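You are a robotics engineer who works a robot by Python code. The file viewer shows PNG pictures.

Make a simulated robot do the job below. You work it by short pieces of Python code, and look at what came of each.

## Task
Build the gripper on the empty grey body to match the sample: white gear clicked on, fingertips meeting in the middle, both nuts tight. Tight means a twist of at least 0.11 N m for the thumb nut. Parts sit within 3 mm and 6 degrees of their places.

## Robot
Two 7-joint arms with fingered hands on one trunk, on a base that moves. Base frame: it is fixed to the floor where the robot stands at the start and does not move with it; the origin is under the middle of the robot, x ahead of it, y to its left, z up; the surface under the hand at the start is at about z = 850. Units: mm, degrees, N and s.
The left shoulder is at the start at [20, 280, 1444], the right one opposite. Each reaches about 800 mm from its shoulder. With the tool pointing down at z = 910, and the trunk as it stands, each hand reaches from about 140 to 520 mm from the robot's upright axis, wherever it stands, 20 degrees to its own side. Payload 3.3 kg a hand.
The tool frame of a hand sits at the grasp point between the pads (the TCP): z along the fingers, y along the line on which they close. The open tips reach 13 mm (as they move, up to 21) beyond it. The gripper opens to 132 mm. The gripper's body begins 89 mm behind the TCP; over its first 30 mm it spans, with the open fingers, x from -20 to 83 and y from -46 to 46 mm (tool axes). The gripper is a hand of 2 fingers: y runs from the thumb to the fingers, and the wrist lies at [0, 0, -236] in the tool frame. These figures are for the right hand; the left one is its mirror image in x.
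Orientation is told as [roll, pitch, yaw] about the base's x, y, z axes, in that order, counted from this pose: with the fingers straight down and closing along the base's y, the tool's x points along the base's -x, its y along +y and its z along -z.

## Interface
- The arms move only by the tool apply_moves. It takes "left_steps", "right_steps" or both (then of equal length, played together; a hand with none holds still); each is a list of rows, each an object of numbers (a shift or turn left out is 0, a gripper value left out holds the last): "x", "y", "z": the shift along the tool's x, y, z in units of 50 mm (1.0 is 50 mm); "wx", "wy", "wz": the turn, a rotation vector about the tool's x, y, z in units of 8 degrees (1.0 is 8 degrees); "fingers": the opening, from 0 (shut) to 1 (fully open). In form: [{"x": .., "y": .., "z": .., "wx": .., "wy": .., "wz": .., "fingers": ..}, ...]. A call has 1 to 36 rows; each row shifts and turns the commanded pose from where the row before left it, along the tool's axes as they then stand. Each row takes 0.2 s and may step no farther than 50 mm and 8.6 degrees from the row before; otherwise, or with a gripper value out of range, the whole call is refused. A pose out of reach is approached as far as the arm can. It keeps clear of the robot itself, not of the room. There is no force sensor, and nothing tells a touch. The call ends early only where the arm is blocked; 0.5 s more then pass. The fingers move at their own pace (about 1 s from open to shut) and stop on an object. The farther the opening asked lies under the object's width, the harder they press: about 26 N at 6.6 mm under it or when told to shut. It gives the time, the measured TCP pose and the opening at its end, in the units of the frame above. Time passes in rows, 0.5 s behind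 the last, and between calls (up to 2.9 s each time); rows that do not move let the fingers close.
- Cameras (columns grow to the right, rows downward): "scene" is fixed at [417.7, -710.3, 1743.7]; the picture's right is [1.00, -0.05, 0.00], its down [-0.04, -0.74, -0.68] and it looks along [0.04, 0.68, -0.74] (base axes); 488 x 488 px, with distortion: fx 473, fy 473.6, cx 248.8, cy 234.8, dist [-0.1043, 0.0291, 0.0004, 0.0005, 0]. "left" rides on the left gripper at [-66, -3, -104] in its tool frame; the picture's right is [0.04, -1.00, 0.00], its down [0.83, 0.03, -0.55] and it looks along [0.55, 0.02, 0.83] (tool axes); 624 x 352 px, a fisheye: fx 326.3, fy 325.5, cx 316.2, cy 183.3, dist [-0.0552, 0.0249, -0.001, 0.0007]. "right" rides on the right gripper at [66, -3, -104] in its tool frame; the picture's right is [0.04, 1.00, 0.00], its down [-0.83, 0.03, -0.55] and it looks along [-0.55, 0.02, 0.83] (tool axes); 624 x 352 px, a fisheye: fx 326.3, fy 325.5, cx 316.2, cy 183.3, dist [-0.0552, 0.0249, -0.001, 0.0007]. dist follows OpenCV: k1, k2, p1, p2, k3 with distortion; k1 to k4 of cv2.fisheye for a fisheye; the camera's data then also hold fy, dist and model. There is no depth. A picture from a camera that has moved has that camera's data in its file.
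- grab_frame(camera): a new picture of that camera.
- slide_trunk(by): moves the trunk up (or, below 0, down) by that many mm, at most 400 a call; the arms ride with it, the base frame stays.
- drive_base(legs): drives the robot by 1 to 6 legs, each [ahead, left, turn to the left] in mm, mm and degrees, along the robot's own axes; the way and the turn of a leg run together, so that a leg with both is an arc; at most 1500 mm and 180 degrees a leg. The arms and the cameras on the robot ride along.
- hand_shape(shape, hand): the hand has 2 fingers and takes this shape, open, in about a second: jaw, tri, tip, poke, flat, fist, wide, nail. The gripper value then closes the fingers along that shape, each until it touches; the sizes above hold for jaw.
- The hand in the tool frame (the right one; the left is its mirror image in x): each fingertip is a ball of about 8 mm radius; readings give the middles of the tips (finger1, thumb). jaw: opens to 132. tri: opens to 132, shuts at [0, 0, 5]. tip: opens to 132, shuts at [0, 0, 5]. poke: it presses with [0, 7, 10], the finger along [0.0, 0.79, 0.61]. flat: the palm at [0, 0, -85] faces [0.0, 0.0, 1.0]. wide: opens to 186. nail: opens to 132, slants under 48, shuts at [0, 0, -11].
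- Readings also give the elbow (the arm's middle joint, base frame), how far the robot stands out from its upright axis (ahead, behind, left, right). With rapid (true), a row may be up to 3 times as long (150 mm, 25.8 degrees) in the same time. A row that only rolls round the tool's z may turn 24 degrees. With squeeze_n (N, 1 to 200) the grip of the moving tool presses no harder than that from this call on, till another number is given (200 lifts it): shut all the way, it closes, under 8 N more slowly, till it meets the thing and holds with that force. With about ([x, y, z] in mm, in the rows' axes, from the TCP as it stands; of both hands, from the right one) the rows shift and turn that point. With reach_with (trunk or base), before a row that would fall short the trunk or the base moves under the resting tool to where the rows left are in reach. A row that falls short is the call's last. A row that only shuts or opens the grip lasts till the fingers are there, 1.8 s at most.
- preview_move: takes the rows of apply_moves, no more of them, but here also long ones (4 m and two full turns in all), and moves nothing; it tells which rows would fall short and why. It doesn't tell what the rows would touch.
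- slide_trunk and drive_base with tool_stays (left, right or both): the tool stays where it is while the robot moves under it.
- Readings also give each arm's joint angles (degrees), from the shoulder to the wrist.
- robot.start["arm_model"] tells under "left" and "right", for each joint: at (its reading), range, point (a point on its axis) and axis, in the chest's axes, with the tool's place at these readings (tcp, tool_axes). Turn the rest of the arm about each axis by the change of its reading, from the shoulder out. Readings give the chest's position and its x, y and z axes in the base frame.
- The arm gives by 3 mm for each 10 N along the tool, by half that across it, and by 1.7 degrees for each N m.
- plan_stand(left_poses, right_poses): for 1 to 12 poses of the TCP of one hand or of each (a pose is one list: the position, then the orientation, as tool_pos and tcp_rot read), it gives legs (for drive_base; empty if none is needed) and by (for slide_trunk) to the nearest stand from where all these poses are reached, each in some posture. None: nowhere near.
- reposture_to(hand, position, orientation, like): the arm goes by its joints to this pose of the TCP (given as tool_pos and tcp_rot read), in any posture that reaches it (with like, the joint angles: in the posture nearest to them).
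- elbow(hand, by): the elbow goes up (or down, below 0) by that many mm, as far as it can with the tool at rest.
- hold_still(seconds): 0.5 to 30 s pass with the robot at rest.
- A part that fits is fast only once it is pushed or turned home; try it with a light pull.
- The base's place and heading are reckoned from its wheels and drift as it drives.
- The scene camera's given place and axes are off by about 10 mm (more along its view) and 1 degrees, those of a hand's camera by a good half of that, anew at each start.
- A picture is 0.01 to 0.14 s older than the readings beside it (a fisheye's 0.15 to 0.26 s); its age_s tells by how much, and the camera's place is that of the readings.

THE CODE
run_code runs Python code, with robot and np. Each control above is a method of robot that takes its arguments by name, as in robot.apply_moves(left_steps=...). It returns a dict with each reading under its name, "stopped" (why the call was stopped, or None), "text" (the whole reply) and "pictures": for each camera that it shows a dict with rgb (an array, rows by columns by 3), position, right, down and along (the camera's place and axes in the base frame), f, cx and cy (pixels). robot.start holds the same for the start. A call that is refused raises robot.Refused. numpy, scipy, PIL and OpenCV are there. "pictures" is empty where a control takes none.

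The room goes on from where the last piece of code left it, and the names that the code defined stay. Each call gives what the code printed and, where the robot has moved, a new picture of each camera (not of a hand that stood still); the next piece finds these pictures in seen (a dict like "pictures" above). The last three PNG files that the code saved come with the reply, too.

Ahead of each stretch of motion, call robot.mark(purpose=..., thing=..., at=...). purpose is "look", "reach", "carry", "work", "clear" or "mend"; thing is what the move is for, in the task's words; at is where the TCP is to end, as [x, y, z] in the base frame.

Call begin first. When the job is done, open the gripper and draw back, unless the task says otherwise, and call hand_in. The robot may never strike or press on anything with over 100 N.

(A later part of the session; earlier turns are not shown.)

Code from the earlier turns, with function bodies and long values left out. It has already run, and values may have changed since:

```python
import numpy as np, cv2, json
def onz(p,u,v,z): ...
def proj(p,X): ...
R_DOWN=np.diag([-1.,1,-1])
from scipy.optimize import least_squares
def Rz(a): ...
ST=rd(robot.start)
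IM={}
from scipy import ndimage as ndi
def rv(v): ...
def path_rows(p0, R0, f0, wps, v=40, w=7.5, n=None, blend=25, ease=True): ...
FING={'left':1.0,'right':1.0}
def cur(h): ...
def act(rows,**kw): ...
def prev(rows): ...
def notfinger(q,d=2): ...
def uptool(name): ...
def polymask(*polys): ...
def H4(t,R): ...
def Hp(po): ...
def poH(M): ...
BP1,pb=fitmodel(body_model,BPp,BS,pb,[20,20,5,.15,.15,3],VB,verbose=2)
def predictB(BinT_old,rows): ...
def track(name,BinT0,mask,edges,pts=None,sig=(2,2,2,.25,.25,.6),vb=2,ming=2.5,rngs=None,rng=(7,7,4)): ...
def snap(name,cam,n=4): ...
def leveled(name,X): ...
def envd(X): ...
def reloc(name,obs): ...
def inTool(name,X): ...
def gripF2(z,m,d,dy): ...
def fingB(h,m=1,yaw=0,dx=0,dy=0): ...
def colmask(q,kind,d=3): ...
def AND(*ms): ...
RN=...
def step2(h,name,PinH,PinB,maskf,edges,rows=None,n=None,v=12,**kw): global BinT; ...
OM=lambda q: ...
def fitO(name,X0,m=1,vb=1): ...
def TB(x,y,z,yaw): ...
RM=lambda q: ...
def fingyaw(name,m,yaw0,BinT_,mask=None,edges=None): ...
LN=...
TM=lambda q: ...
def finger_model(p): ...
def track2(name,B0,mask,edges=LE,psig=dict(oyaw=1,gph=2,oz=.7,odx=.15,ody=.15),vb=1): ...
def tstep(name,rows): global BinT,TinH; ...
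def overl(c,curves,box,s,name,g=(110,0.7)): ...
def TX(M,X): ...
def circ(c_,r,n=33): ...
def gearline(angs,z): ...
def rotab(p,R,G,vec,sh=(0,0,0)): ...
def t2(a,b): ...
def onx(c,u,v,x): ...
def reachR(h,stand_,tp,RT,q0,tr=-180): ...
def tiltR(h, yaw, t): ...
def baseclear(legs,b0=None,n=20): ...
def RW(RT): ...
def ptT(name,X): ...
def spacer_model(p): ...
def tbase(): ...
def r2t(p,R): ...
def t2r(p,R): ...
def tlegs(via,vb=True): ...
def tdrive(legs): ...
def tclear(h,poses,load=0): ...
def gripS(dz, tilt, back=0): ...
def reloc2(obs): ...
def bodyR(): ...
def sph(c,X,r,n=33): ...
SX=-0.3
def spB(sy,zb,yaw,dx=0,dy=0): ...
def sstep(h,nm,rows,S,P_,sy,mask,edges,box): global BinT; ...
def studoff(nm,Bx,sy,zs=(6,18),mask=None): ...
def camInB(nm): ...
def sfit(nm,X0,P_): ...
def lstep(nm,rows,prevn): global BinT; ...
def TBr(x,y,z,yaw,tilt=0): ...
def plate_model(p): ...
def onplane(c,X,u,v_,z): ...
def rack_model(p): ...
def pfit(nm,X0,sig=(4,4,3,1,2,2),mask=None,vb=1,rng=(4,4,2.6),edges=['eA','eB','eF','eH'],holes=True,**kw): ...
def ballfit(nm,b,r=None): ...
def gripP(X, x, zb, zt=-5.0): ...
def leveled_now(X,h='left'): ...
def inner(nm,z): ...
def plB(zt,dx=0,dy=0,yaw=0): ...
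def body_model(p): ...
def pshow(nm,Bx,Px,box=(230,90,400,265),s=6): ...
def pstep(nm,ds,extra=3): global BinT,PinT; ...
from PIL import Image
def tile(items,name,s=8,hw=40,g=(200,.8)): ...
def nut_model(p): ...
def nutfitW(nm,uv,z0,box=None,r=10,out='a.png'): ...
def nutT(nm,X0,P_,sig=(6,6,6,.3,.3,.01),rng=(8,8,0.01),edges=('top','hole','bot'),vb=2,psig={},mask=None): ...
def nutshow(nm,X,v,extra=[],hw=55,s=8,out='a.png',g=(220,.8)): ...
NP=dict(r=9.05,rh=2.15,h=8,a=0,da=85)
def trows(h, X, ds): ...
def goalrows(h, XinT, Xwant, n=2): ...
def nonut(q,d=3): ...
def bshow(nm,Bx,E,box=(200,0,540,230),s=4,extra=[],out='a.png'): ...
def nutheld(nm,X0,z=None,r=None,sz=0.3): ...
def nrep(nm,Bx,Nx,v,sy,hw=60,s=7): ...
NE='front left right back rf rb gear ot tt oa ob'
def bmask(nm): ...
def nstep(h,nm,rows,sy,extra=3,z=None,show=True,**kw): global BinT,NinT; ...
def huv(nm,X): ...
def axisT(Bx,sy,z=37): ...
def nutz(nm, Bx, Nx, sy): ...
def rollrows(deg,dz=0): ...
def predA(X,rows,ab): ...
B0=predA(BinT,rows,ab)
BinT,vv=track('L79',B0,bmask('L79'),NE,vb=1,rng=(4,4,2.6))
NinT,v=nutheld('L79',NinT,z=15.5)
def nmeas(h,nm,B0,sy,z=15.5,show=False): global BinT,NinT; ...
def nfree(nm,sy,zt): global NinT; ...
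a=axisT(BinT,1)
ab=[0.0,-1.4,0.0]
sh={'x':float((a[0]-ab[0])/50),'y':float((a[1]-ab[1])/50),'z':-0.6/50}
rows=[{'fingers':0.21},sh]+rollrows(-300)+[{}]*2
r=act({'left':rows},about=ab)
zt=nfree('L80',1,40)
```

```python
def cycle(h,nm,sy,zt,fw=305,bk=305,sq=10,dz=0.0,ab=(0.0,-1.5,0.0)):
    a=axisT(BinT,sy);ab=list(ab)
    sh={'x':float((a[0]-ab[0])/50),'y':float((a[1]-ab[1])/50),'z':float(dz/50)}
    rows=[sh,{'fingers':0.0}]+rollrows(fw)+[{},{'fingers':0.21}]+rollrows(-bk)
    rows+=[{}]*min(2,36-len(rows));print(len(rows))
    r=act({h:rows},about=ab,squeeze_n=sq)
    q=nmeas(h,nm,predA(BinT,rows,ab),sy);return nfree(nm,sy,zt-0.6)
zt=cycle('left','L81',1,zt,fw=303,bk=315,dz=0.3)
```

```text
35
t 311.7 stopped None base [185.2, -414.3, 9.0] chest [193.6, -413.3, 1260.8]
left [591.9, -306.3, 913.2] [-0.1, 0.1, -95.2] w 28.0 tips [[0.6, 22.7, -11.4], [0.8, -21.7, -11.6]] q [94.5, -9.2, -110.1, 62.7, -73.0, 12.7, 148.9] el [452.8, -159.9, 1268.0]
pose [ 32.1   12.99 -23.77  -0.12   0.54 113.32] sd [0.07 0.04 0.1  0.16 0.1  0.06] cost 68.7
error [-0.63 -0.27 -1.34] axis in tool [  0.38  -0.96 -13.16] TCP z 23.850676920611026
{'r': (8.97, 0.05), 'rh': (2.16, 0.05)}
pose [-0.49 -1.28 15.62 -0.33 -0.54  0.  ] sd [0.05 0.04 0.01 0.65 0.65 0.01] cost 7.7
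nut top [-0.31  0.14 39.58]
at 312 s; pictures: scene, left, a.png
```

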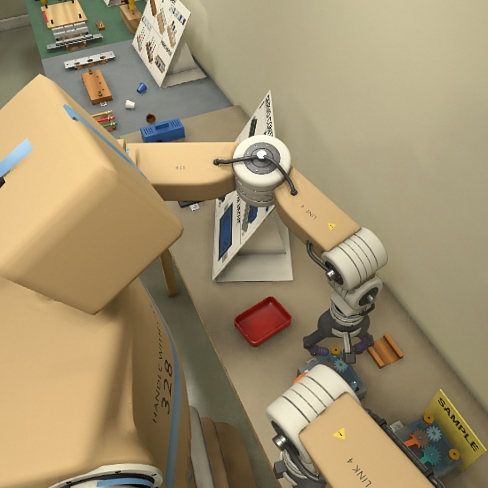

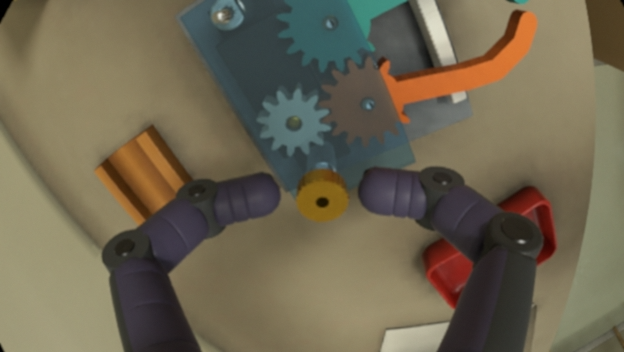

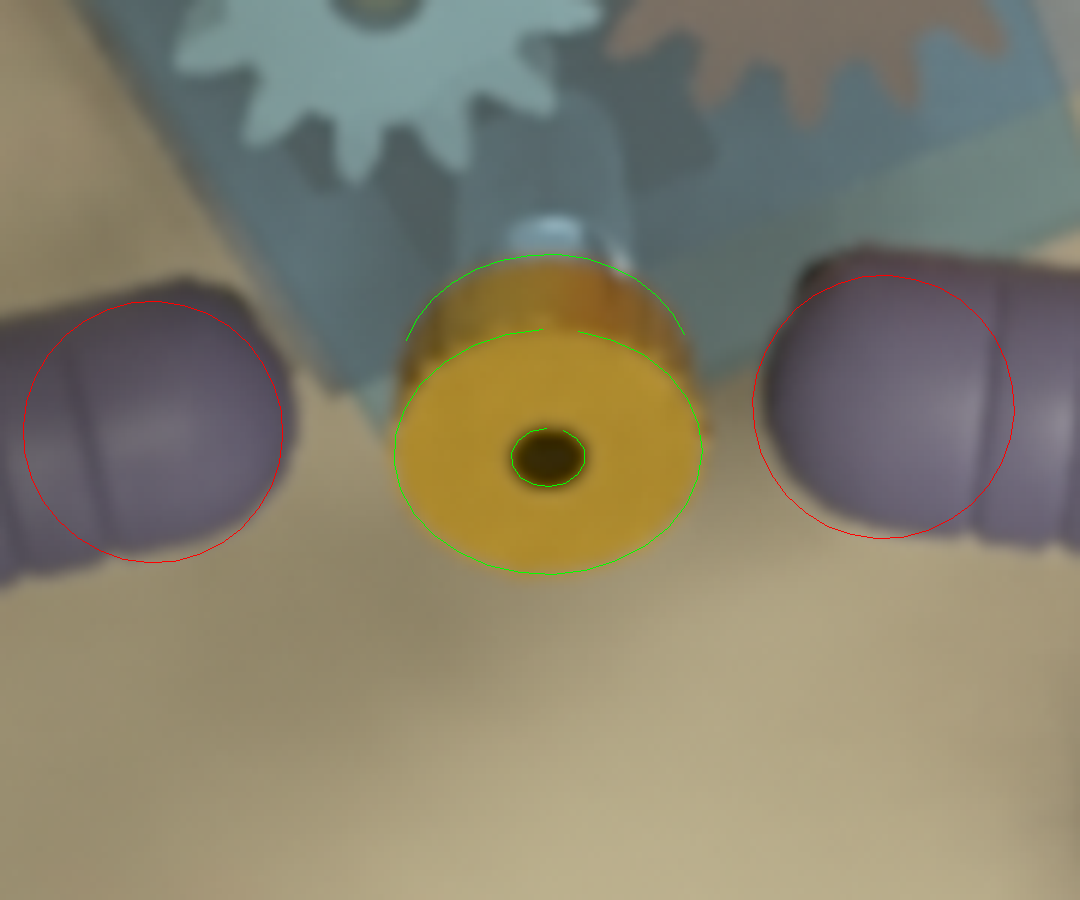

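```python
zt=cycle('left','L82',1,zt,fw=315,bk=315,dz=-0.9)
```

```text
36
t 320.8 stopped None base [185.2, -414.3, 9.0] chest [193.5, -413.6, 1264.4]
left [593.6, -304.9, 914.7] [-0.1, 0.5, -95.1] w 28.3 tips [[0.6, 22.7, -11.4], [0.8, -21.7, -11.6]] q [92.7, -9.7, -107.5, 60.0, -75.7, 10.2, 146.3] el [453.9, -163.1, 1267.1]
pose [ 33.    11.77 -24.74  -0.74   0.42 113.49] sd [0.07 0.04 0.11 0.16 0.1  0.06] cost 59.6
error [ 0.99 -0.07  0.45] axis in tool [ -0.23  -2.51 -11.8 ] TCP z 25.20782284241762
{'r': (8.95, 0.05), 'rh': (2.11, 0.05)}
pose [ 0.23 -2.75 13.77 -0.17 -1.19  0.  ] sd [0.05 0.04 0.01 0.64 0.65 0.01] cost 4.9
nut top [-0.23  0.1  38.94]
at 321 s; pictures: scene, a.png
```

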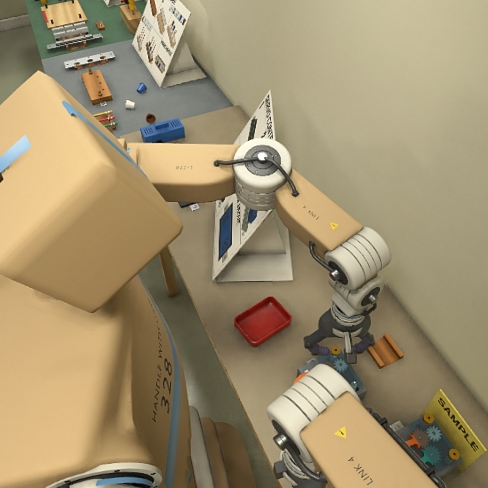

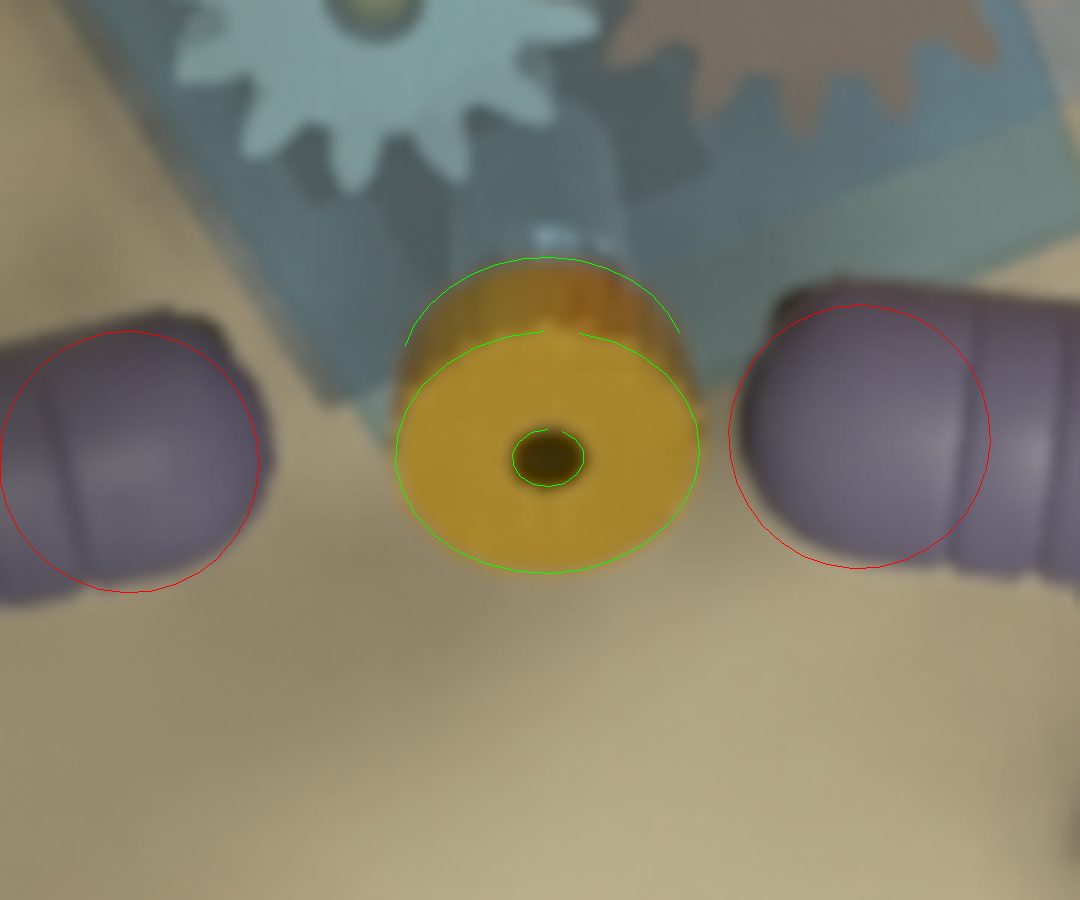

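```python
zt=cycle('left','L83',1,zt,fw=315,bk=315,dz=0.7,ab=(0,-1.3,0))
```

```text
36
t 329.8 stopped None base [185.2, -414.3, 9.0] chest [193.8, -413.7, 1262.4]
left [593.3, -306.6, 914.4] [-0.2, 0.3, -95.0] w 26.7 tips [[0.6, 22.7, -11.4], [-0.9, -22.9, -11.4]] q [94.2, -9.8, -109.4, 61.5, -74.2, 12.3, 148.1] el [452.8, -163.7, 1268.4]
pose [ 31.28  12.98 -24.    -0.42   0.27 113.44] sd [0.07 0.04 0.1  0.16 0.1  0.06] cost 61.7
error [-0.56 -1.24 -0.25] axis in tool [  1.29  -1.28 -12.74] TCP z 24.252747041189682
{'r': (8.96, 0.05), 'rh': (2.14, 0.05)}
pose [-1.26 -1.57 14.07  0.25 -0.83  0.  ] sd [0.05 0.04 0.01 0.64 0.64 0.01] cost 6.8
nut top [-0.27  0.12 38.27]
at 330 s; pictures: scene, a.png
```

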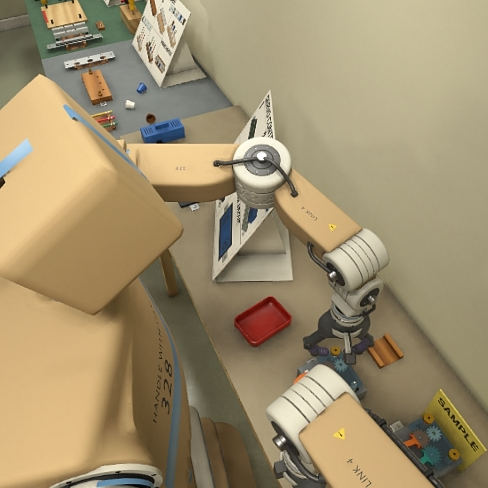

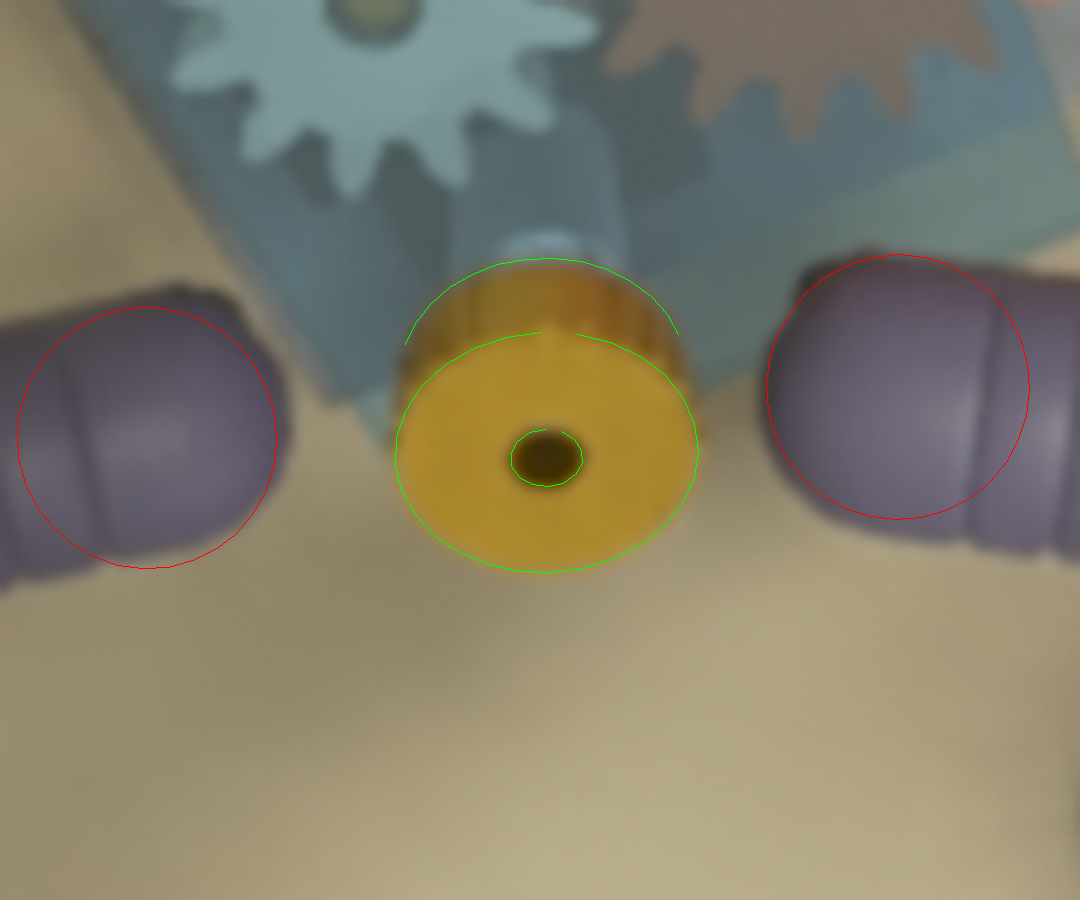

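```python
def stroke(h,nm,sy,zt,fw=315,sq=10,dz=0.0,ab=(0.0,-1.3,0.0),close=True):
    a=axisT(BinT,sy);ab=list(ab)
    sh={'x':float((a[0]-ab[0])/50),'y':float((a[1]-ab[1])/50),'z':float(dz/50)}
    rows=([sh,{'fingers':0.0}] if close else [])+rollrows(fw)+[{}]*2
    r=act({h:rows},about=ab,squeeze_n=sq)
    q=nmeas(h,nm,predA(BinT,rows,ab),sy);return nfree(nm,sy,zt-0.6)
def unwind(h,nm,sy,zt,bk=315,ab=(0.0,-1.3,0.0),dz=0):
    ab=list(ab);rows=[{'fingers':0.21}]+([{'z':dz/50}] if dz else [])+rollrows(-bk)+[{}]*2
    r=act({h:rows},about=ab)
    q=nmeas(h,nm,predA(BinT,rows,ab),sy);return nfree(nm,sy,zt)
zt=stroke('left','L84',1,zt,fw=315,sq=14,dz=0.2)
```

```text
t 334.4 stopped None base [185.1, -414.2, 9.0] chest [193.3, -413.9, 1262.8]
left [591.5, -302.1, 914.5] [0.1, 0.5, -50.3] w 6.2 tips [[0.2, 8.5, -11.3], [-0.2, -12.6, -12.0]] q [103.9, -12.2, -128.2, 70.3, -54.7, 25.1, -153.5] el [449.6, -172.8, 1306.9]
pose [ 34.97 -14.68 -24.19  -0.1    0.01  68.07] sd [0.06 0.05 0.12 0.13 0.09 0.05] cost 61.0
error [-0.41  2.03  0.18] axis in tool [ -2.08  -1.76 -12.75] TCP z 24.254971095504448
{'r': (9.02, 0.09), 'rh': (2.13, 0.05)}
pose [ 1.83 -1.91 13.41  0.47 -0.03  0.  ] sd [0.05 0.06 0.01 0.83 0.85 0.01] cost 7.2
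nut top [-0.14 -0.06 38.01]
at 334 s; pictures: scene, right, left, a.png
```

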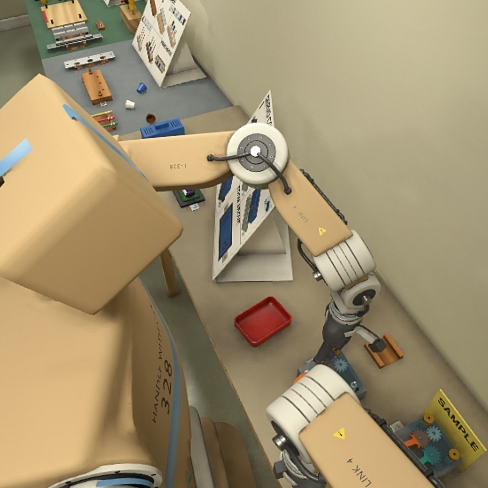

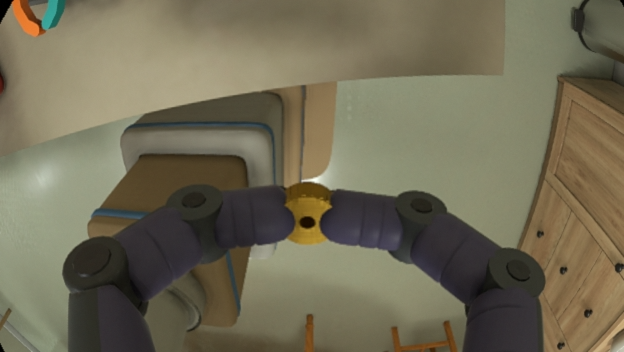

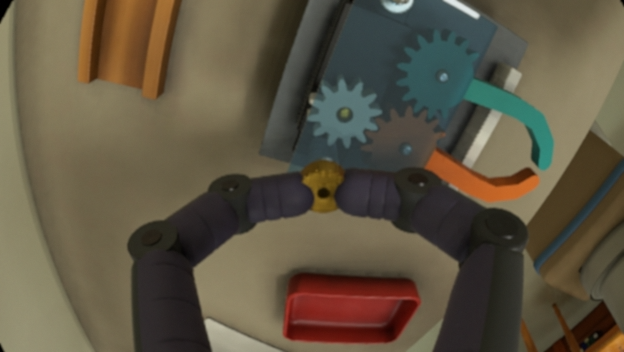

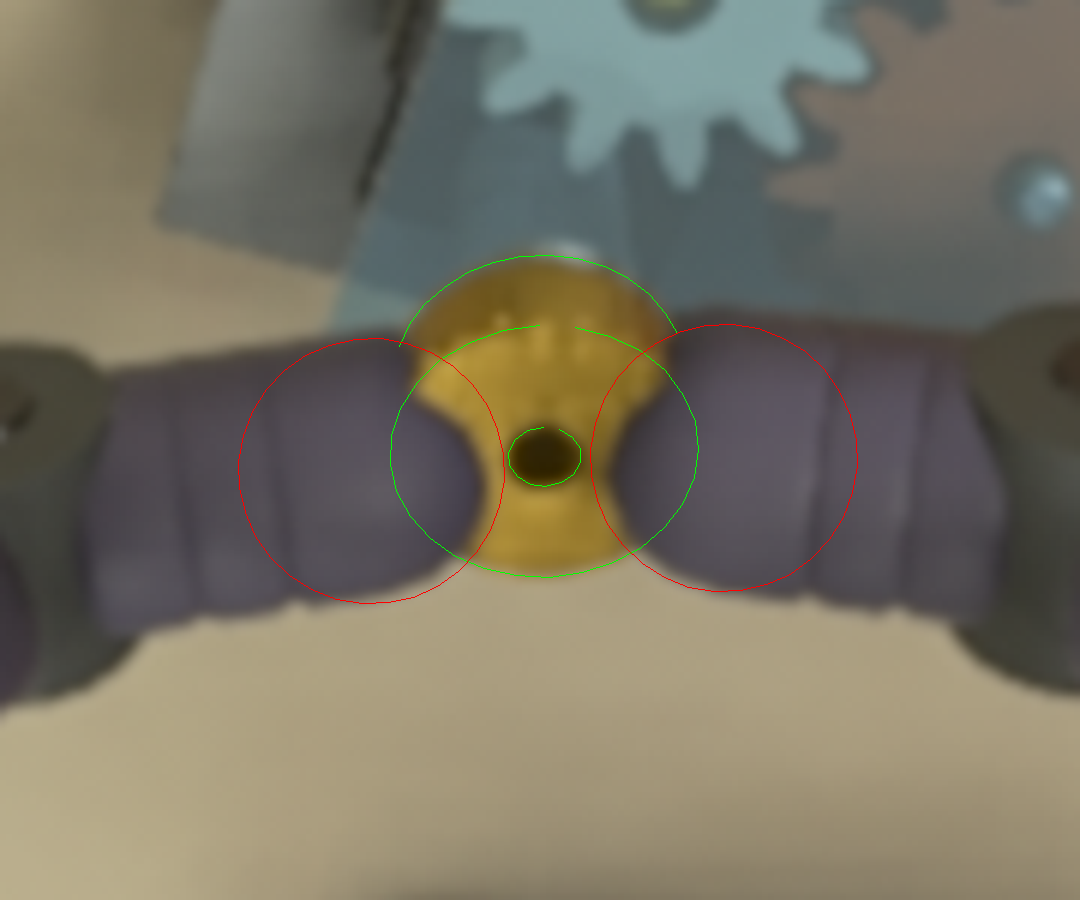

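```python
print(ST)
q=snap('R63','right',8)
tile([('R62',(308,215)),('R63',(308,215))],'a.png',s=6,hw=60)
print(poH(BinT),TX(np.linalg.inv(BinT),[0,0,0]))
for k in ['L72','L74','L78','L79','L84']: print(k,IM[k]['st']['left_grip_width'],IM[k]['st']['right_grip_width'],IM[k]['st']['t'])
for k in ['L80','L81','L82','L83']: print(k,IM[k]['st']['right_grip_width'],IM[k]['st']['t'])
```

```text
{'stopped': None, 't': 334.4, 'left_tool_pos': [591.5, -302.1, 914.5], 'left_tcp_rot': [0.1, 0.5, -50.3], 'left_grip_width': 6.2, 'left_shape': 'nail', 'left_fingertips': [[0.2, 8.5, -11.3], [-0.2, -12.6, -12.0]], 'left_joint angles': [103.9, -12.2, -128.2, 70.3, -54.7, 25.1, -153.5], 'left_elbow': [449.6, -172.8, 1306.9], 'right_tool_pos': [468.6, -555.2, 985.8], 'right_tcp_rot': [-0.4, 0.0, -170.4], 'right_grip_width': 7.1, 'right_shape': 'nail', 'right_fingertips': [[-0.1, 9.3, -12.0], [-0.1, -13.3, -11.6]], 'right_joint angles': [115.0, 23.4, -110.3, 139.1, -66.5, 6.9, -67.0], 'right_elbow': [521.8, -736.8, 1367.7], "left joints allow a turn about the tool's z of": [30.0, -340.0], 'trunk travel left (down, up)': [-545.0, 216.0], 'robot x, y, heading': [185.1, -414.2, 9.0], 'stands out': [477.0, 291.0, 341.0, 443.0], 'chest position': [193.3, -413.9, 1262.8], 'chest axes': [[0.9868, 0.161, -0.015], [-0.161, 0.9869, 0.001], [0.015, 0.0015, 0.9999]]}
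[ 34.97 -14.68 -24.19  -0.1    0.01  68.07] [ 0.56 37.88 24.25]
L72 11.8 10.7 286.2
L74 11.8 10.7 288.8
L78 12.5 10.3 294.2
L79 12.2 10.9 297.9
L84 6.2 7.1 334.4
L80 10.8 302.5
L81 11.1 311.7
L82 10.4 320.8
L83 10.4 329.8
at 334 s; pictures: a.png
```

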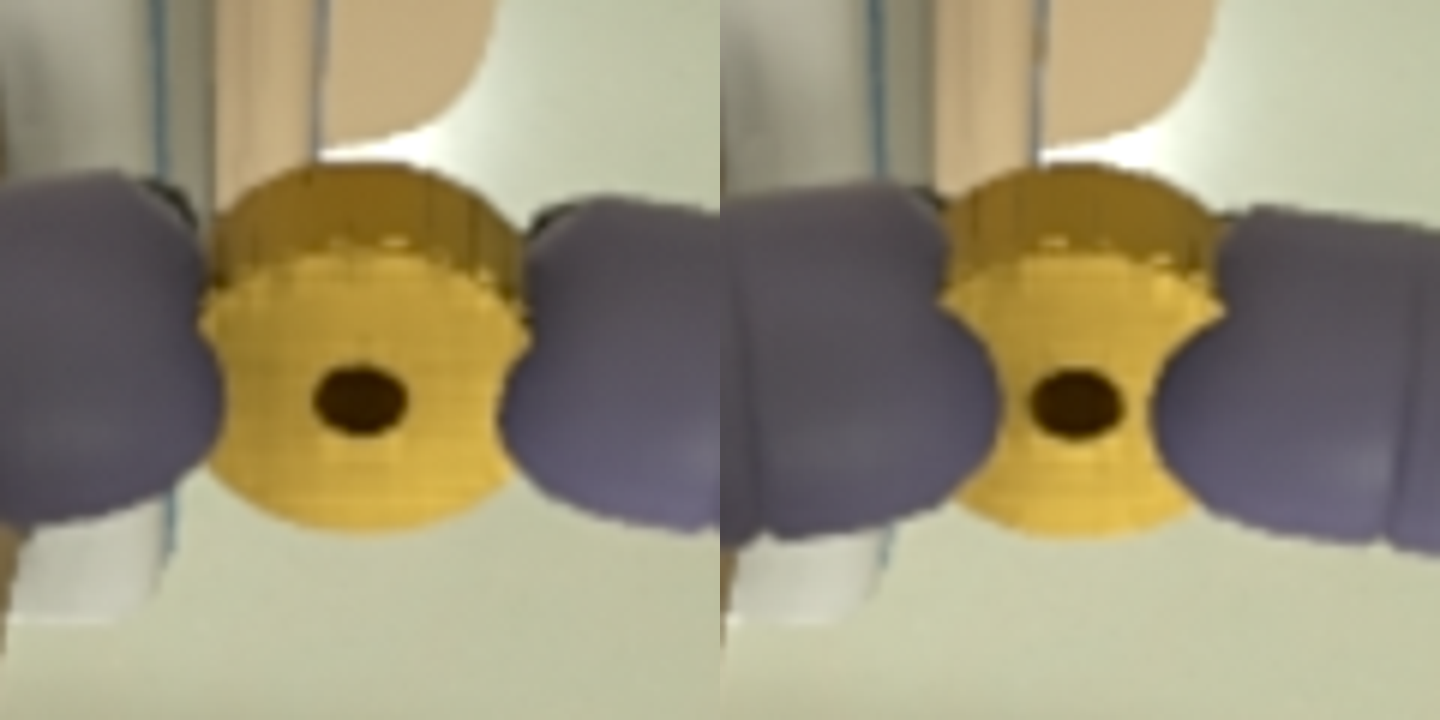

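```python
q=snap('L84b','left',20);B_closed=BinT.copy();st0=dict(ST)
r=act({'left':[{'fingers':0.21},{},{},{}]})
q=snap('L85','left',20)
# compare on the part of the picture that no finger covers in either
mk=polymask([(0,150),(624,150),(624,352),(0,352)])
Ba,_=track('L84b',B_closed,mk,NE,vb=1,rng=(.01,.01,.01),rngs=(2,1.5,1.5))
Bb,_=track('L85',B_closed,mk,NE,vb=1,rng=(3,3,1.3),rngs=(2,1.5,1.5))
print('yaw change',poH(Bb)[5]-poH(Ba)[5],'reading',st0['left_tcp_rot'],ST['left_tcp_rot'],st0['left_joint angles'],ST['left_joint angles'])
BinT=Bb;zt=nfree('L85',1,38)
```

```text
t 336.2 stopped None base [185.2, -414.3, 9.0] chest [193.8, -413.8, 1262.8]
left [591.9, -302.0, 914.3] [0.0, 0.5, -50.2] w 28.8 tips [[0.8, 21.4, -11.4], [0.7, -21.8, -11.3]] q [103.9, -12.2, -128.2, 70.2, -54.7, 25.2, -153.5] el [449.6, -172.8, 1306.9]
pose [ 35.06 -14.68 -24.06  -0.31  -0.13  68.11] sd [0.06 0.05 0.12 0.16 0.1  0.07] cost 73.2
pose [ 35.05 -14.89 -23.69  -0.45  -0.18  68.47] sd [0.06 0.05 0.12 0.15 0.1  0.07] cost 71.5
yaw change 0.35400947450440867 reading [0.1, 0.5, -50.3] [0.0, 0.5, -50.2] [103.9, -12.2, -128.2, 70.3, -54.7, 25.1, -153.5] [103.9, -12.2, -128.2, 70.2, -54.7, 25.2, -153.5]
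{'r': (8.95, 0.05), 'rh': (2.15, 0.05)}
pose [ 1.87 -2.28 14.02 -0.13 -1.19 -0.  ] sd [0.05 0.04 0.01 0.67 0.66 0.01] cost 8.4
nut top [-0.05 -0.02 37.9 ]
at 336 s; pictures: scene, left, a.png
```

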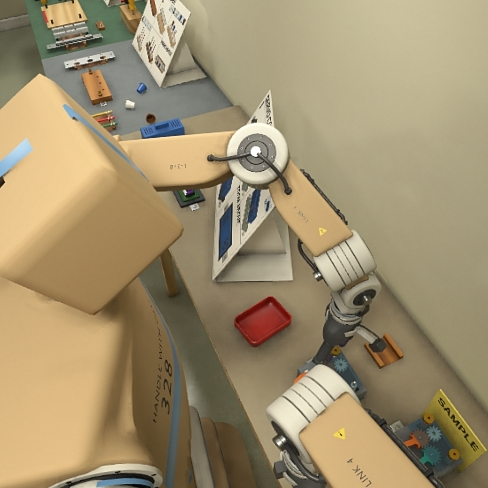

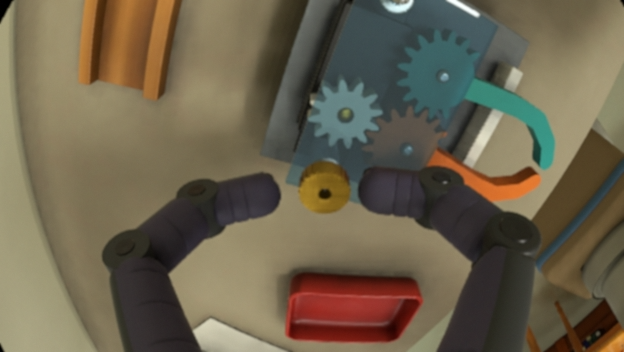

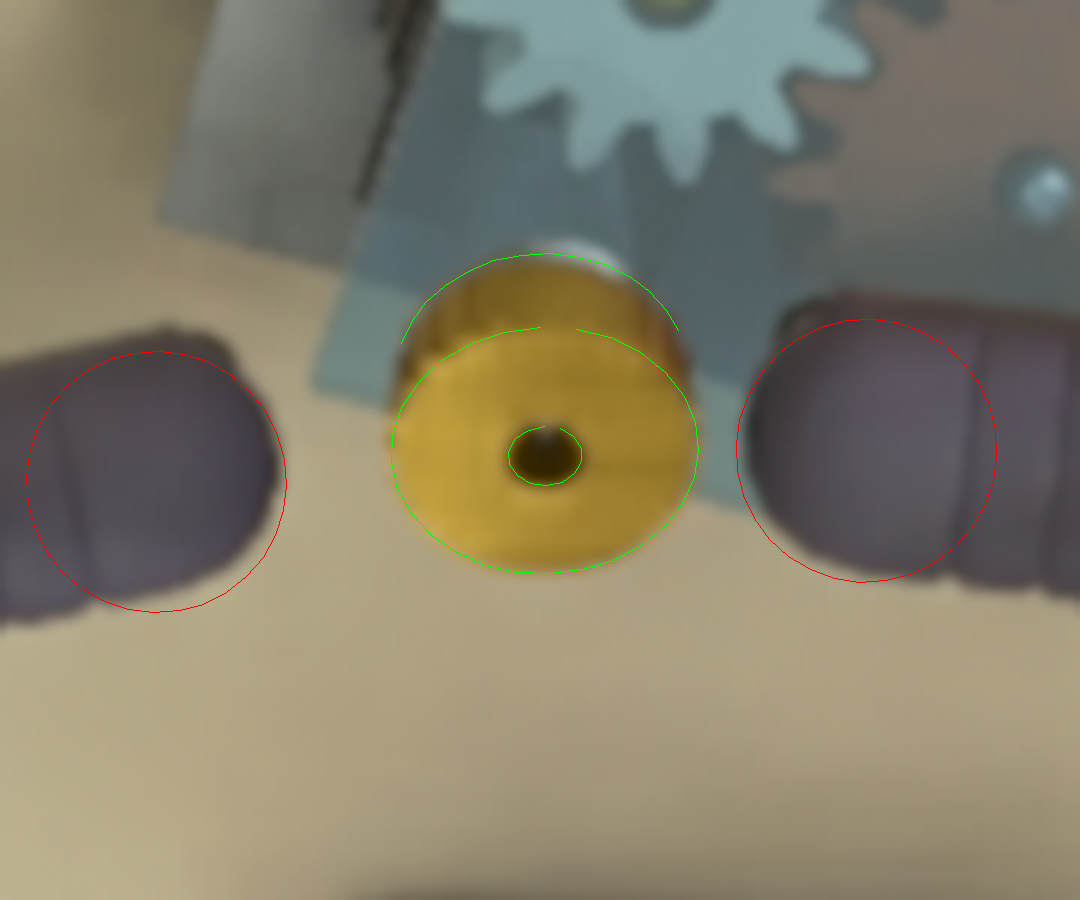

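```python
def spring(na,nb,Bx,show=None):
    A=IM[na];Bq=IM[nb];ga=np.asarray(A['rgb'],np.float32).mean(2);gb=np.asarray(Bq['rgb'],np.float32).mean(2);gb*=ga[:150].mean()/gb[:150].mean()
    yy,xx=np.mgrid[:352,:624];E=np.c_[xx.ravel(),yy.ravel()].astype(float)
    fm=LN if A['cam']=='left' else RN
    m=(notfinger(A,9)(E)&notfinger(Bq,9)(E)&nonut(A,8)(E)&fm(E)).reshape(352,624);m=ndi.binary_erosion(m,iterations=6);m[:8]=0;m[-8:]=0;m[:,:30]=0;m[:,-30:]=0
    a8=np.clip(ga*1.3,0,255).astype(np.uint8);b8=np.clip(gb*1.3,0,255).astype(np.uint8)
    p0=cv2.goodFeaturesToTrack(a8,150,0.02,7,mask=m.astype(np.uint8),blockSize=5)
    p1,st,er=cv2.calcOpticalFlowPyrLK(a8,b8,p0,None,winSize=(11,11),maxLevel=1,criteria=(3,50,0.001))
    p0=p0[st[:,0]==1,0];p1=p1[st[:,0]==1,0];c=uptool(na);Bi=np.linalg.inv(Bx)
    cb=dict(c);cb['position']=TX(Bi,c['position'])
    for k in('right','down','along'): cb[k]=Bi[:3,:3]@np.array(c[k])
    X=[]
    for u,v in p0:
        x=onz(cb,u,v,20)
        if not(-110<x[0]<14 and abs(x[1])<45):
            x=onz(cb,u,v,0)
            if not(-75<x[0]<27 and abs(x[1])<51):
                x=onz(cb,u,v,-35)
                if x[0]<-195: x=onz(cb,u,v,-700)
        X.append(x)
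    X=TX(Bx,np.array(X));ok=((X-c['position'])@np.array(c['along'])>0);X=X[ok];p0=p0[ok];p1=p1[ok]
    f=lambda d:((proj(c,X@rv(d[3:]).T+d[:3])-proj(c,X))-(p1-p0)).ravel()
    s=least_squares(f,np.zeros(6),loss='cauchy',f_scale=0.15);sd=np.sqrt(np.diag(np.linalg.inv(s.jac.T@s.jac)))*0.15
    print(len(X),'points; world moved in tool',np.round(s.x,3).tolist(),'sd',np.round(sd,3).tolist(),'median res',np.median(np.abs(s.fun)),'twist N m %.3f'%(s.x[5]/1.7))
    return s.x
spring('L84b','L85',Ba);spring('L84','L84b',Ba)
```

```text
76 points; world moved in tool [-0.234, -0.454, 0.078, -0.135, -0.229, 0.453] sd [0.024, 0.02, 0.053, 0.021, 0.017, 0.011] median res 0.10202252638998033 twist N m 0.266
76 points; world moved in tool [-0.002, -0.002, -0.004, -0.001, -0.0, 0.001] sd [0.014, 0.012, 0.031, 0.014, 0.011, 0.007] median res 0.0064276362182909 twist N m 0.000
at 336 s; pictures: none, as the robot has not moved
```

```python
def topview(nm,Bx,z,xr,yr,s,out,g=(230,.85),marks=[]):
    c=uptool(nm);xs=np.arange(xr[0],xr[1],1/s);ys=np.arange(yr[1],yr[0],-1/s);XX,YY=np.meshgrid(xs,ys)
    uv=proj(c,TX(Bx,np.c_[XX.ravel(),YY.ravel(),np.full(XX.size,z)])).astype(np.float32).reshape(*XX.shape,2)
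    a=cv2.remap(np.asarray(c['rgb'],np.float32),uv[...,0],uv[...,1],cv2.INTER_CUBIC);a=(np.clip(a/g[0],0,1)**g[1]*255).astype(np.uint8)
    im=Image.fromarray(a);from PIL import ImageDraw;d=ImageDraw.Draw(im)
    for x in range(int(np.ceil(xr[0]/10))*10,int(xr[1])+1,10): d.line([((x-xr[0])*s,0),((x-xr[0])*s,8)],fill='white');d.text(((x-xr[0])*s+2,8),str(x),fill='white')
    for y in range(int(np.ceil(yr[0]/5))*5,int(yr[1])+1,5): d.line([(0,(yr[1]-y)*s),(im.width if y==0 else 8,(yr[1]-y)*s)],fill='white');d.text((10,(yr[1]-y)*s),str(y),fill='white')
    for x,y,r_ in marks: d.ellipse([((x-r_-xr[0])*s,(yr[1]-y-r_)*s),((x+r_-xr[0])*s,(yr[1]-y+r_)*s)],outline='red')
    im.save(out)
topview('L85',BinT,20.2,(-120,-40),(-35,35),12,'a.png')
B73,_=track('L73',Hp([33.22,8.37,-34.23,-0.39,0.55,105.55]),bmask('L73'),NE,vb=1,rng=(.01,.01,.01))
topview('L73',B73,20.2,(-120,-40),(-35,35),12,'b.png')
```

```text
pose [ 33.22   8.37 -34.24  -0.4    0.56 105.56] sd [0.07 0.04 0.12 0.17 0.1  0.06] cost 69.4
at 336 s; pictures: a.png, b.png
```

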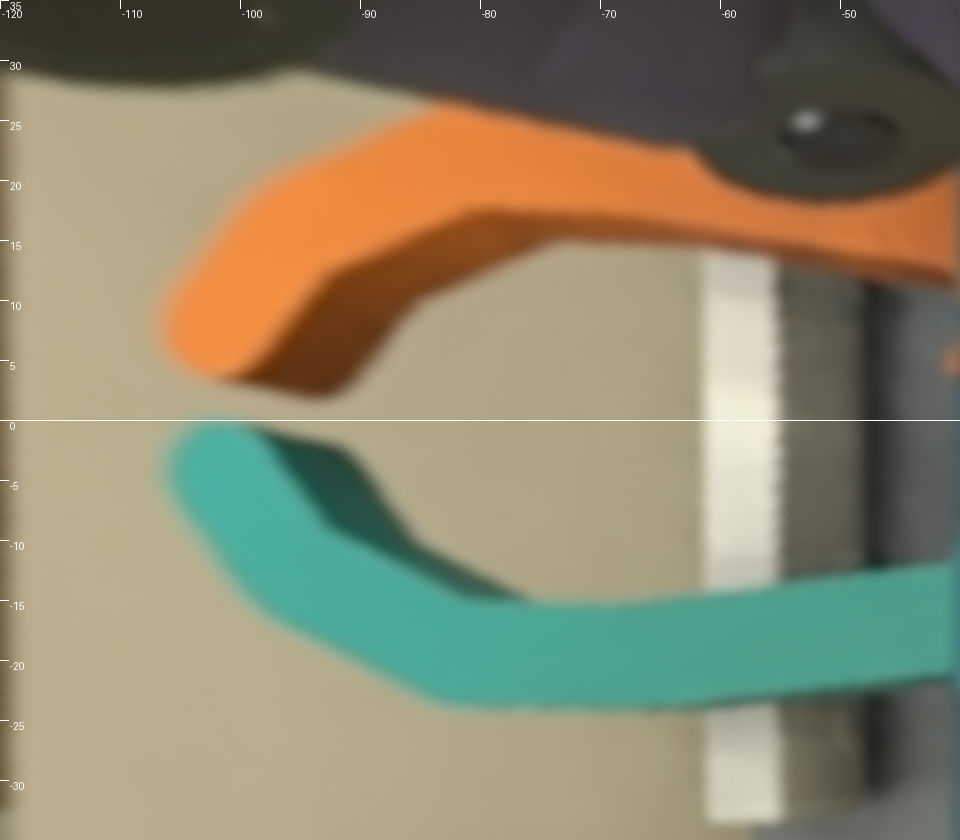

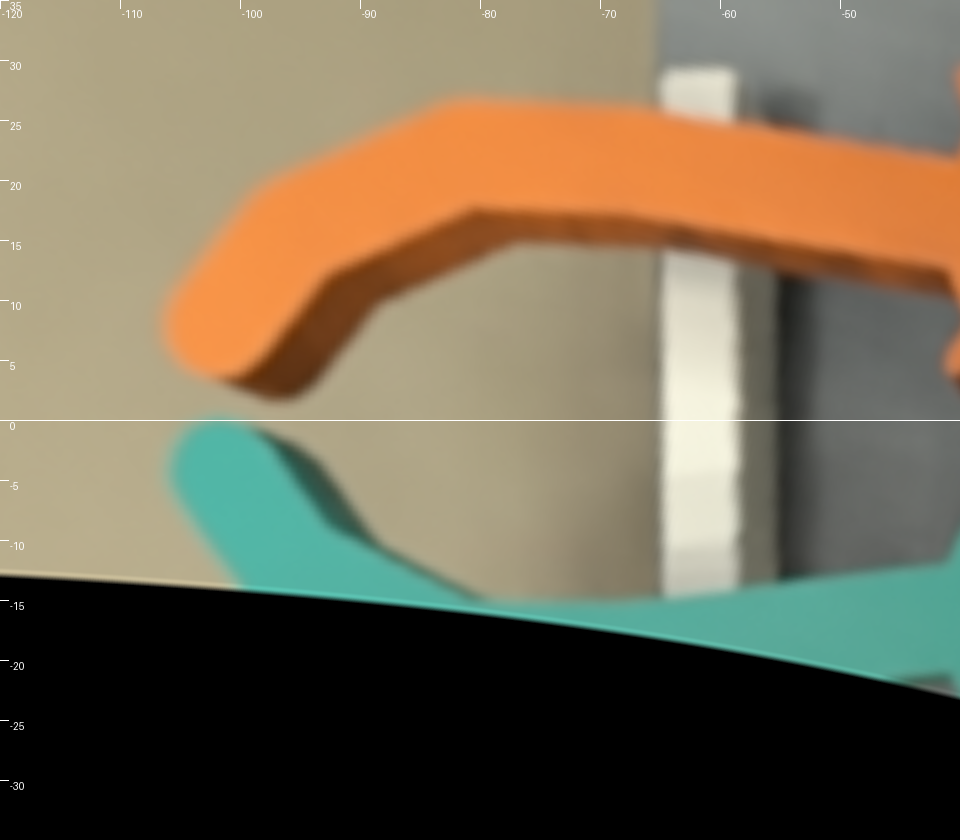

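```python
p,R=cur('left');Tw=H4(p,R@R_DOWN);Bw=Tw@BinT;Bi=np.linalg.inv(BinT)
balls=[TX(Bi,R_DOWN@np.array(t)) for t in ([0,22,-11.3],[0,-22,-11.3])];print(balls)
back=int(np.argmax([b[0] for b in balls]));bb=balls[back]
tgt=np.array([-81,40.5,18.0]);d=tgt-bb;print(d,balls[1-back]+d)
Rb=Bw[:3,:3];pg=p+Rb@d
wps=[(p+[0,0,24],None,None),(p+Rb@np.r_[d[:2],22],None,None),(pg,None,None)]
rows,poses=path_rows(p,R,FING['left'],wps,v=22,blend=10)
print([np.round(Rb.T@(x[0]-p)+bb) for x in poses]);prev({'left':rows})
```

```text
[array([21.56, 45.86, 35.28]), array([-19.37,  29.71,  35.28])]
[-102.56   -5.36  -17.28] [-121.93   24.35   18.  ]
[array([22., 46., 43.]), array([19., 46., 57.]), array([ 2., 45., 59.]), array([-18.,  44.,  59.]), array([-37.,  43.,  58.]), array([-57.,  42.,  58.]), array([-75.,  41.,  56.]), array([-81.,  41.,  42.]), array([-81.,  41.,  26.]), array([-81.,  41.,  18.])]
every row is in reach
left fingertips at the last pose, as now bent (base frame): [[513.0, -326.0, 908.0], [479.0, -354.0, 907.0]]
at 336 s; pictures: scene
```

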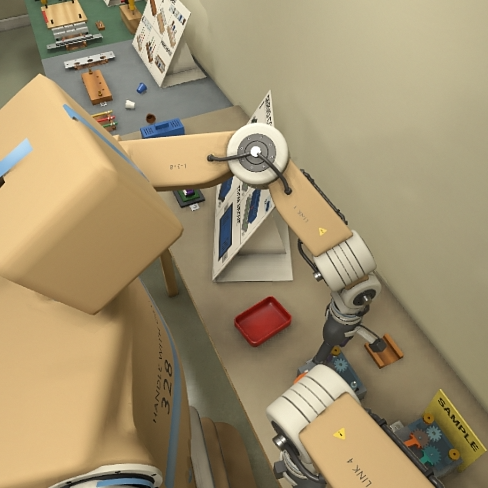

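```python
robot.mark(purpose='reach',thing='orange finger',at=[float(x) for x in pg])
rows=rows+[{}]*3
r=act({'left':rows});q=snap('L86','left',10);B0=predictB(BinT,rows)
E2='front left right back rf rb gear ot tt df'
BinT,vv=track('L86',B0,bmask('L86'),E2,vb=2,rng=(5,5,4));print('error',(np.linalg.inv(BinT)-np.linalg.inv(B0))[:3,3])
Bi=np.linalg.inv(BinT);balls=[TX(Bi,R_DOWN@np.array(t)) for t in ST['left_fingertips']];print(balls)
bshow('L86',BinT,E2,box=(0,0,624,352),s=2.2,out='b.png',extra=[(sph(uptool('L86'),R_DOWN@np.array(t),8),'red') for t in ST['left_fingertips']])
topview('L86',BinT,20.2,(-135,-40),(-30,55),11,'a.png',marks=[(b[0],b[1],8) for b in balls])
```

```text
t 338.9 stopped None base [185.2, -414.3, 9.0] chest [193.5, -413.8, 1262.8]
left [495.8, -339.6, 896.5] [0.0, 0.5, -50.2] w 28.8 tips [[0.8, 21.4, -11.4], [0.7, -21.8, -11.3]] q [103.0, -11.6, -120.4, 94.0, -56.8, 9.9, -134.3] el [451.0, -169.2, 1310.2]
L86 [-0.  0. -0.  0.  0.  0.] {'front': (2, 0.5), 'left': (4, 0.8), 'right': (0, None), 'back': (1, -0.5), 'rf': (4, 0.25), 'rb': (5, -0.3), 'gear': (70, -0.15), 'ot': (51, 0.1), 'tt': (35, -0.1), 'df': (3, 0.09)}
pose [69.12 82.93 -7.21 -0.59 -0.08 68.48] sd [0.06 0.07 0.09 0.14 0.08 0.08] cost 48.5
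error [-0.99  1.29  1.  ]
[array([-82.86,  42.28,  19.16]), array([-123.01,   26.34,   18.96])]
at 339 s; pictures: scene, left, b.png, a.png
```

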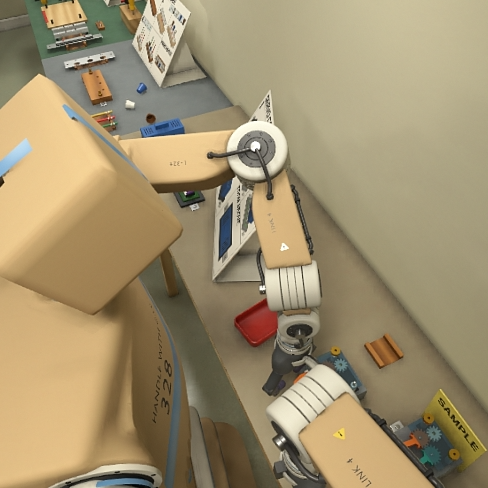

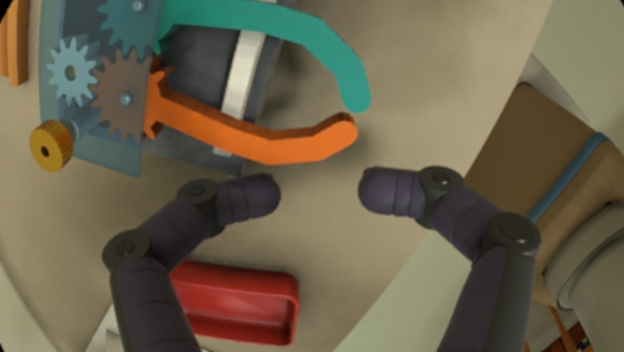

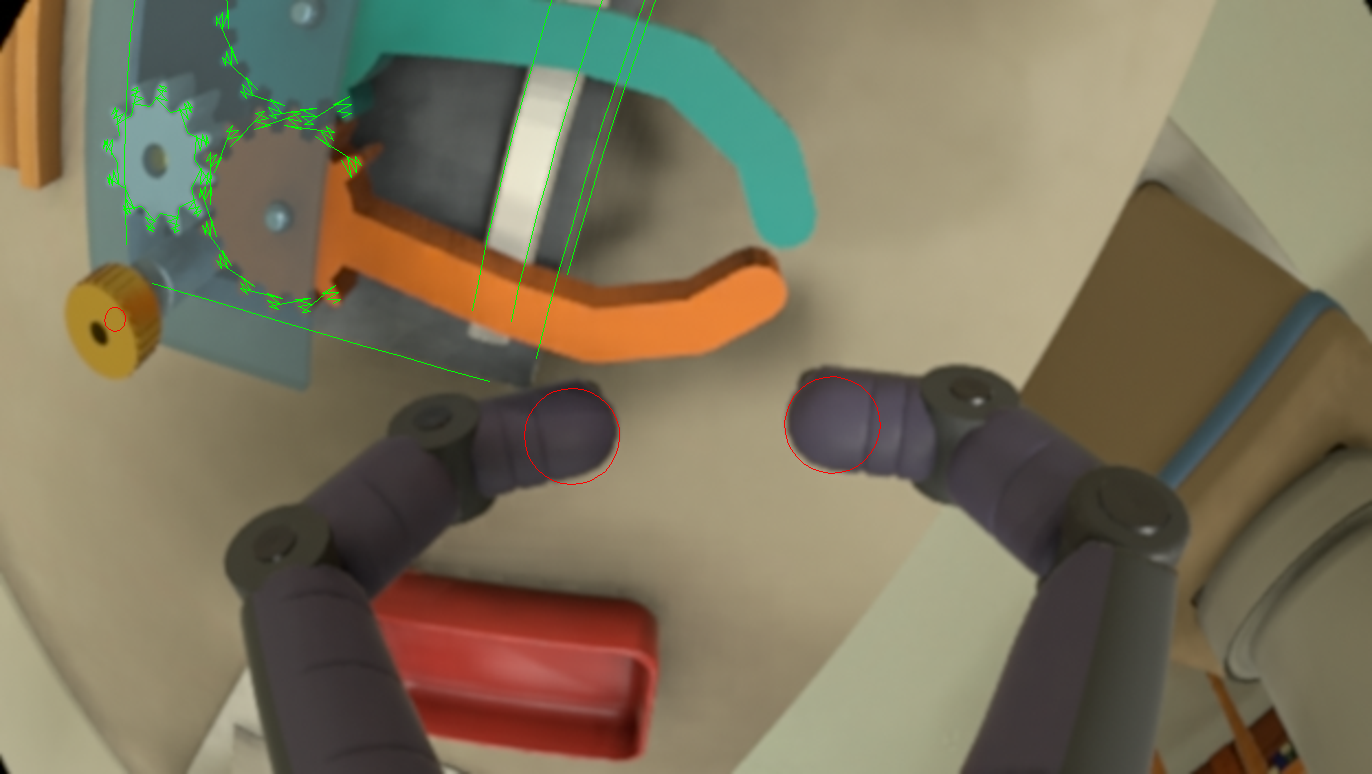

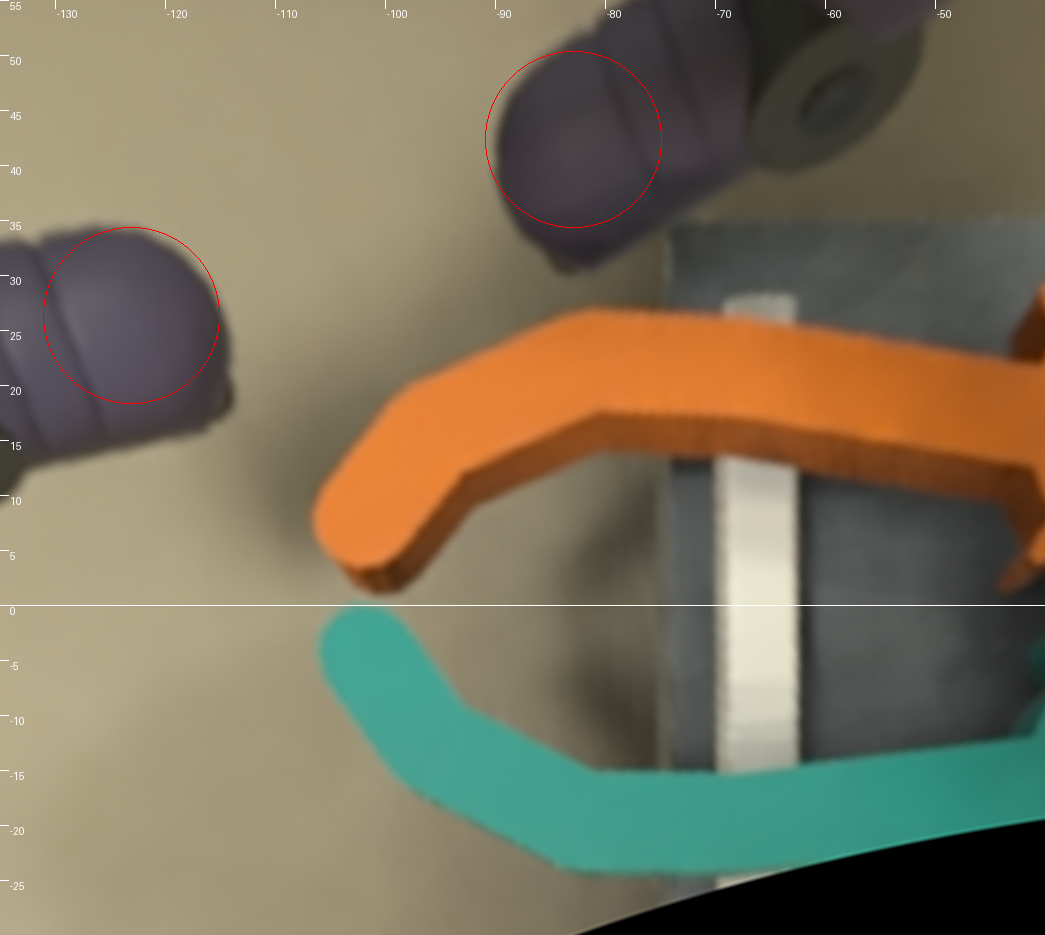

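```python
robot.mark(purpose='work',thing='orange finger, so that the fingertips meet',at=[float(x) for x in cur('left')[0]+Rb@[2,-9.5,-1.5]])
def pushstep(nm,ds):
    global BinT
    rows=trows('left',BinT,ds)+[{}]*3
    r=act({'left':rows});q=snap(nm,'left',10);B0=predictB(BinT,rows)
    BinT,vv=track(nm,B0,bmask(nm),'front left right back rf rb gear tt df',vb=1,rng=(4,4,2.6));print('error',(np.linalg.inv(BinT)-np.linalg.inv(B0))[:3,3])
    Bi=np.linalg.inv(BinT);balls=[TX(Bi,R_DOWN@np.array(t)) for t in ST['left_fingertips']];print(balls)
    topview(nm,BinT,20.2,(-135,-40),(-30,55),11,'a.png',marks=[(b[0],b[1],8) for b in balls])
pushstep('L87',[(1.2,-3.2,-1.0),(0.8,-3.0,-0.6),(0,-1.4,0),(0,-1.0,0)])
```

```text
t 340.4 stopped None base [185.2, -414.3, 9.0] chest [192.9, -414.5, 1261.1]
left [501.6, -347.4, 894.1] [0.1, 0.5, -50.2] w 28.1 tips [[0.3, 21.3, -11.4], [0.7, -21.8, -11.3]] q [102.4, -13.5, -120.7, 90.6, -56.8, 11.0, -135.3] el [449.9, -181.8, 1307.4]
pose [58.86 83.85 -4.8  -0.74 -0.43 68.47] sd [0.06 0.08 0.1  0.12 0.1  0.08] cost 38.9
error [ 0.93 -1.29 -0.24]
[array([-79.77,  31.85,  17.22]), array([-120.01,   16.41,   17.22])]
at 340 s; pictures: scene, left, a.png
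```

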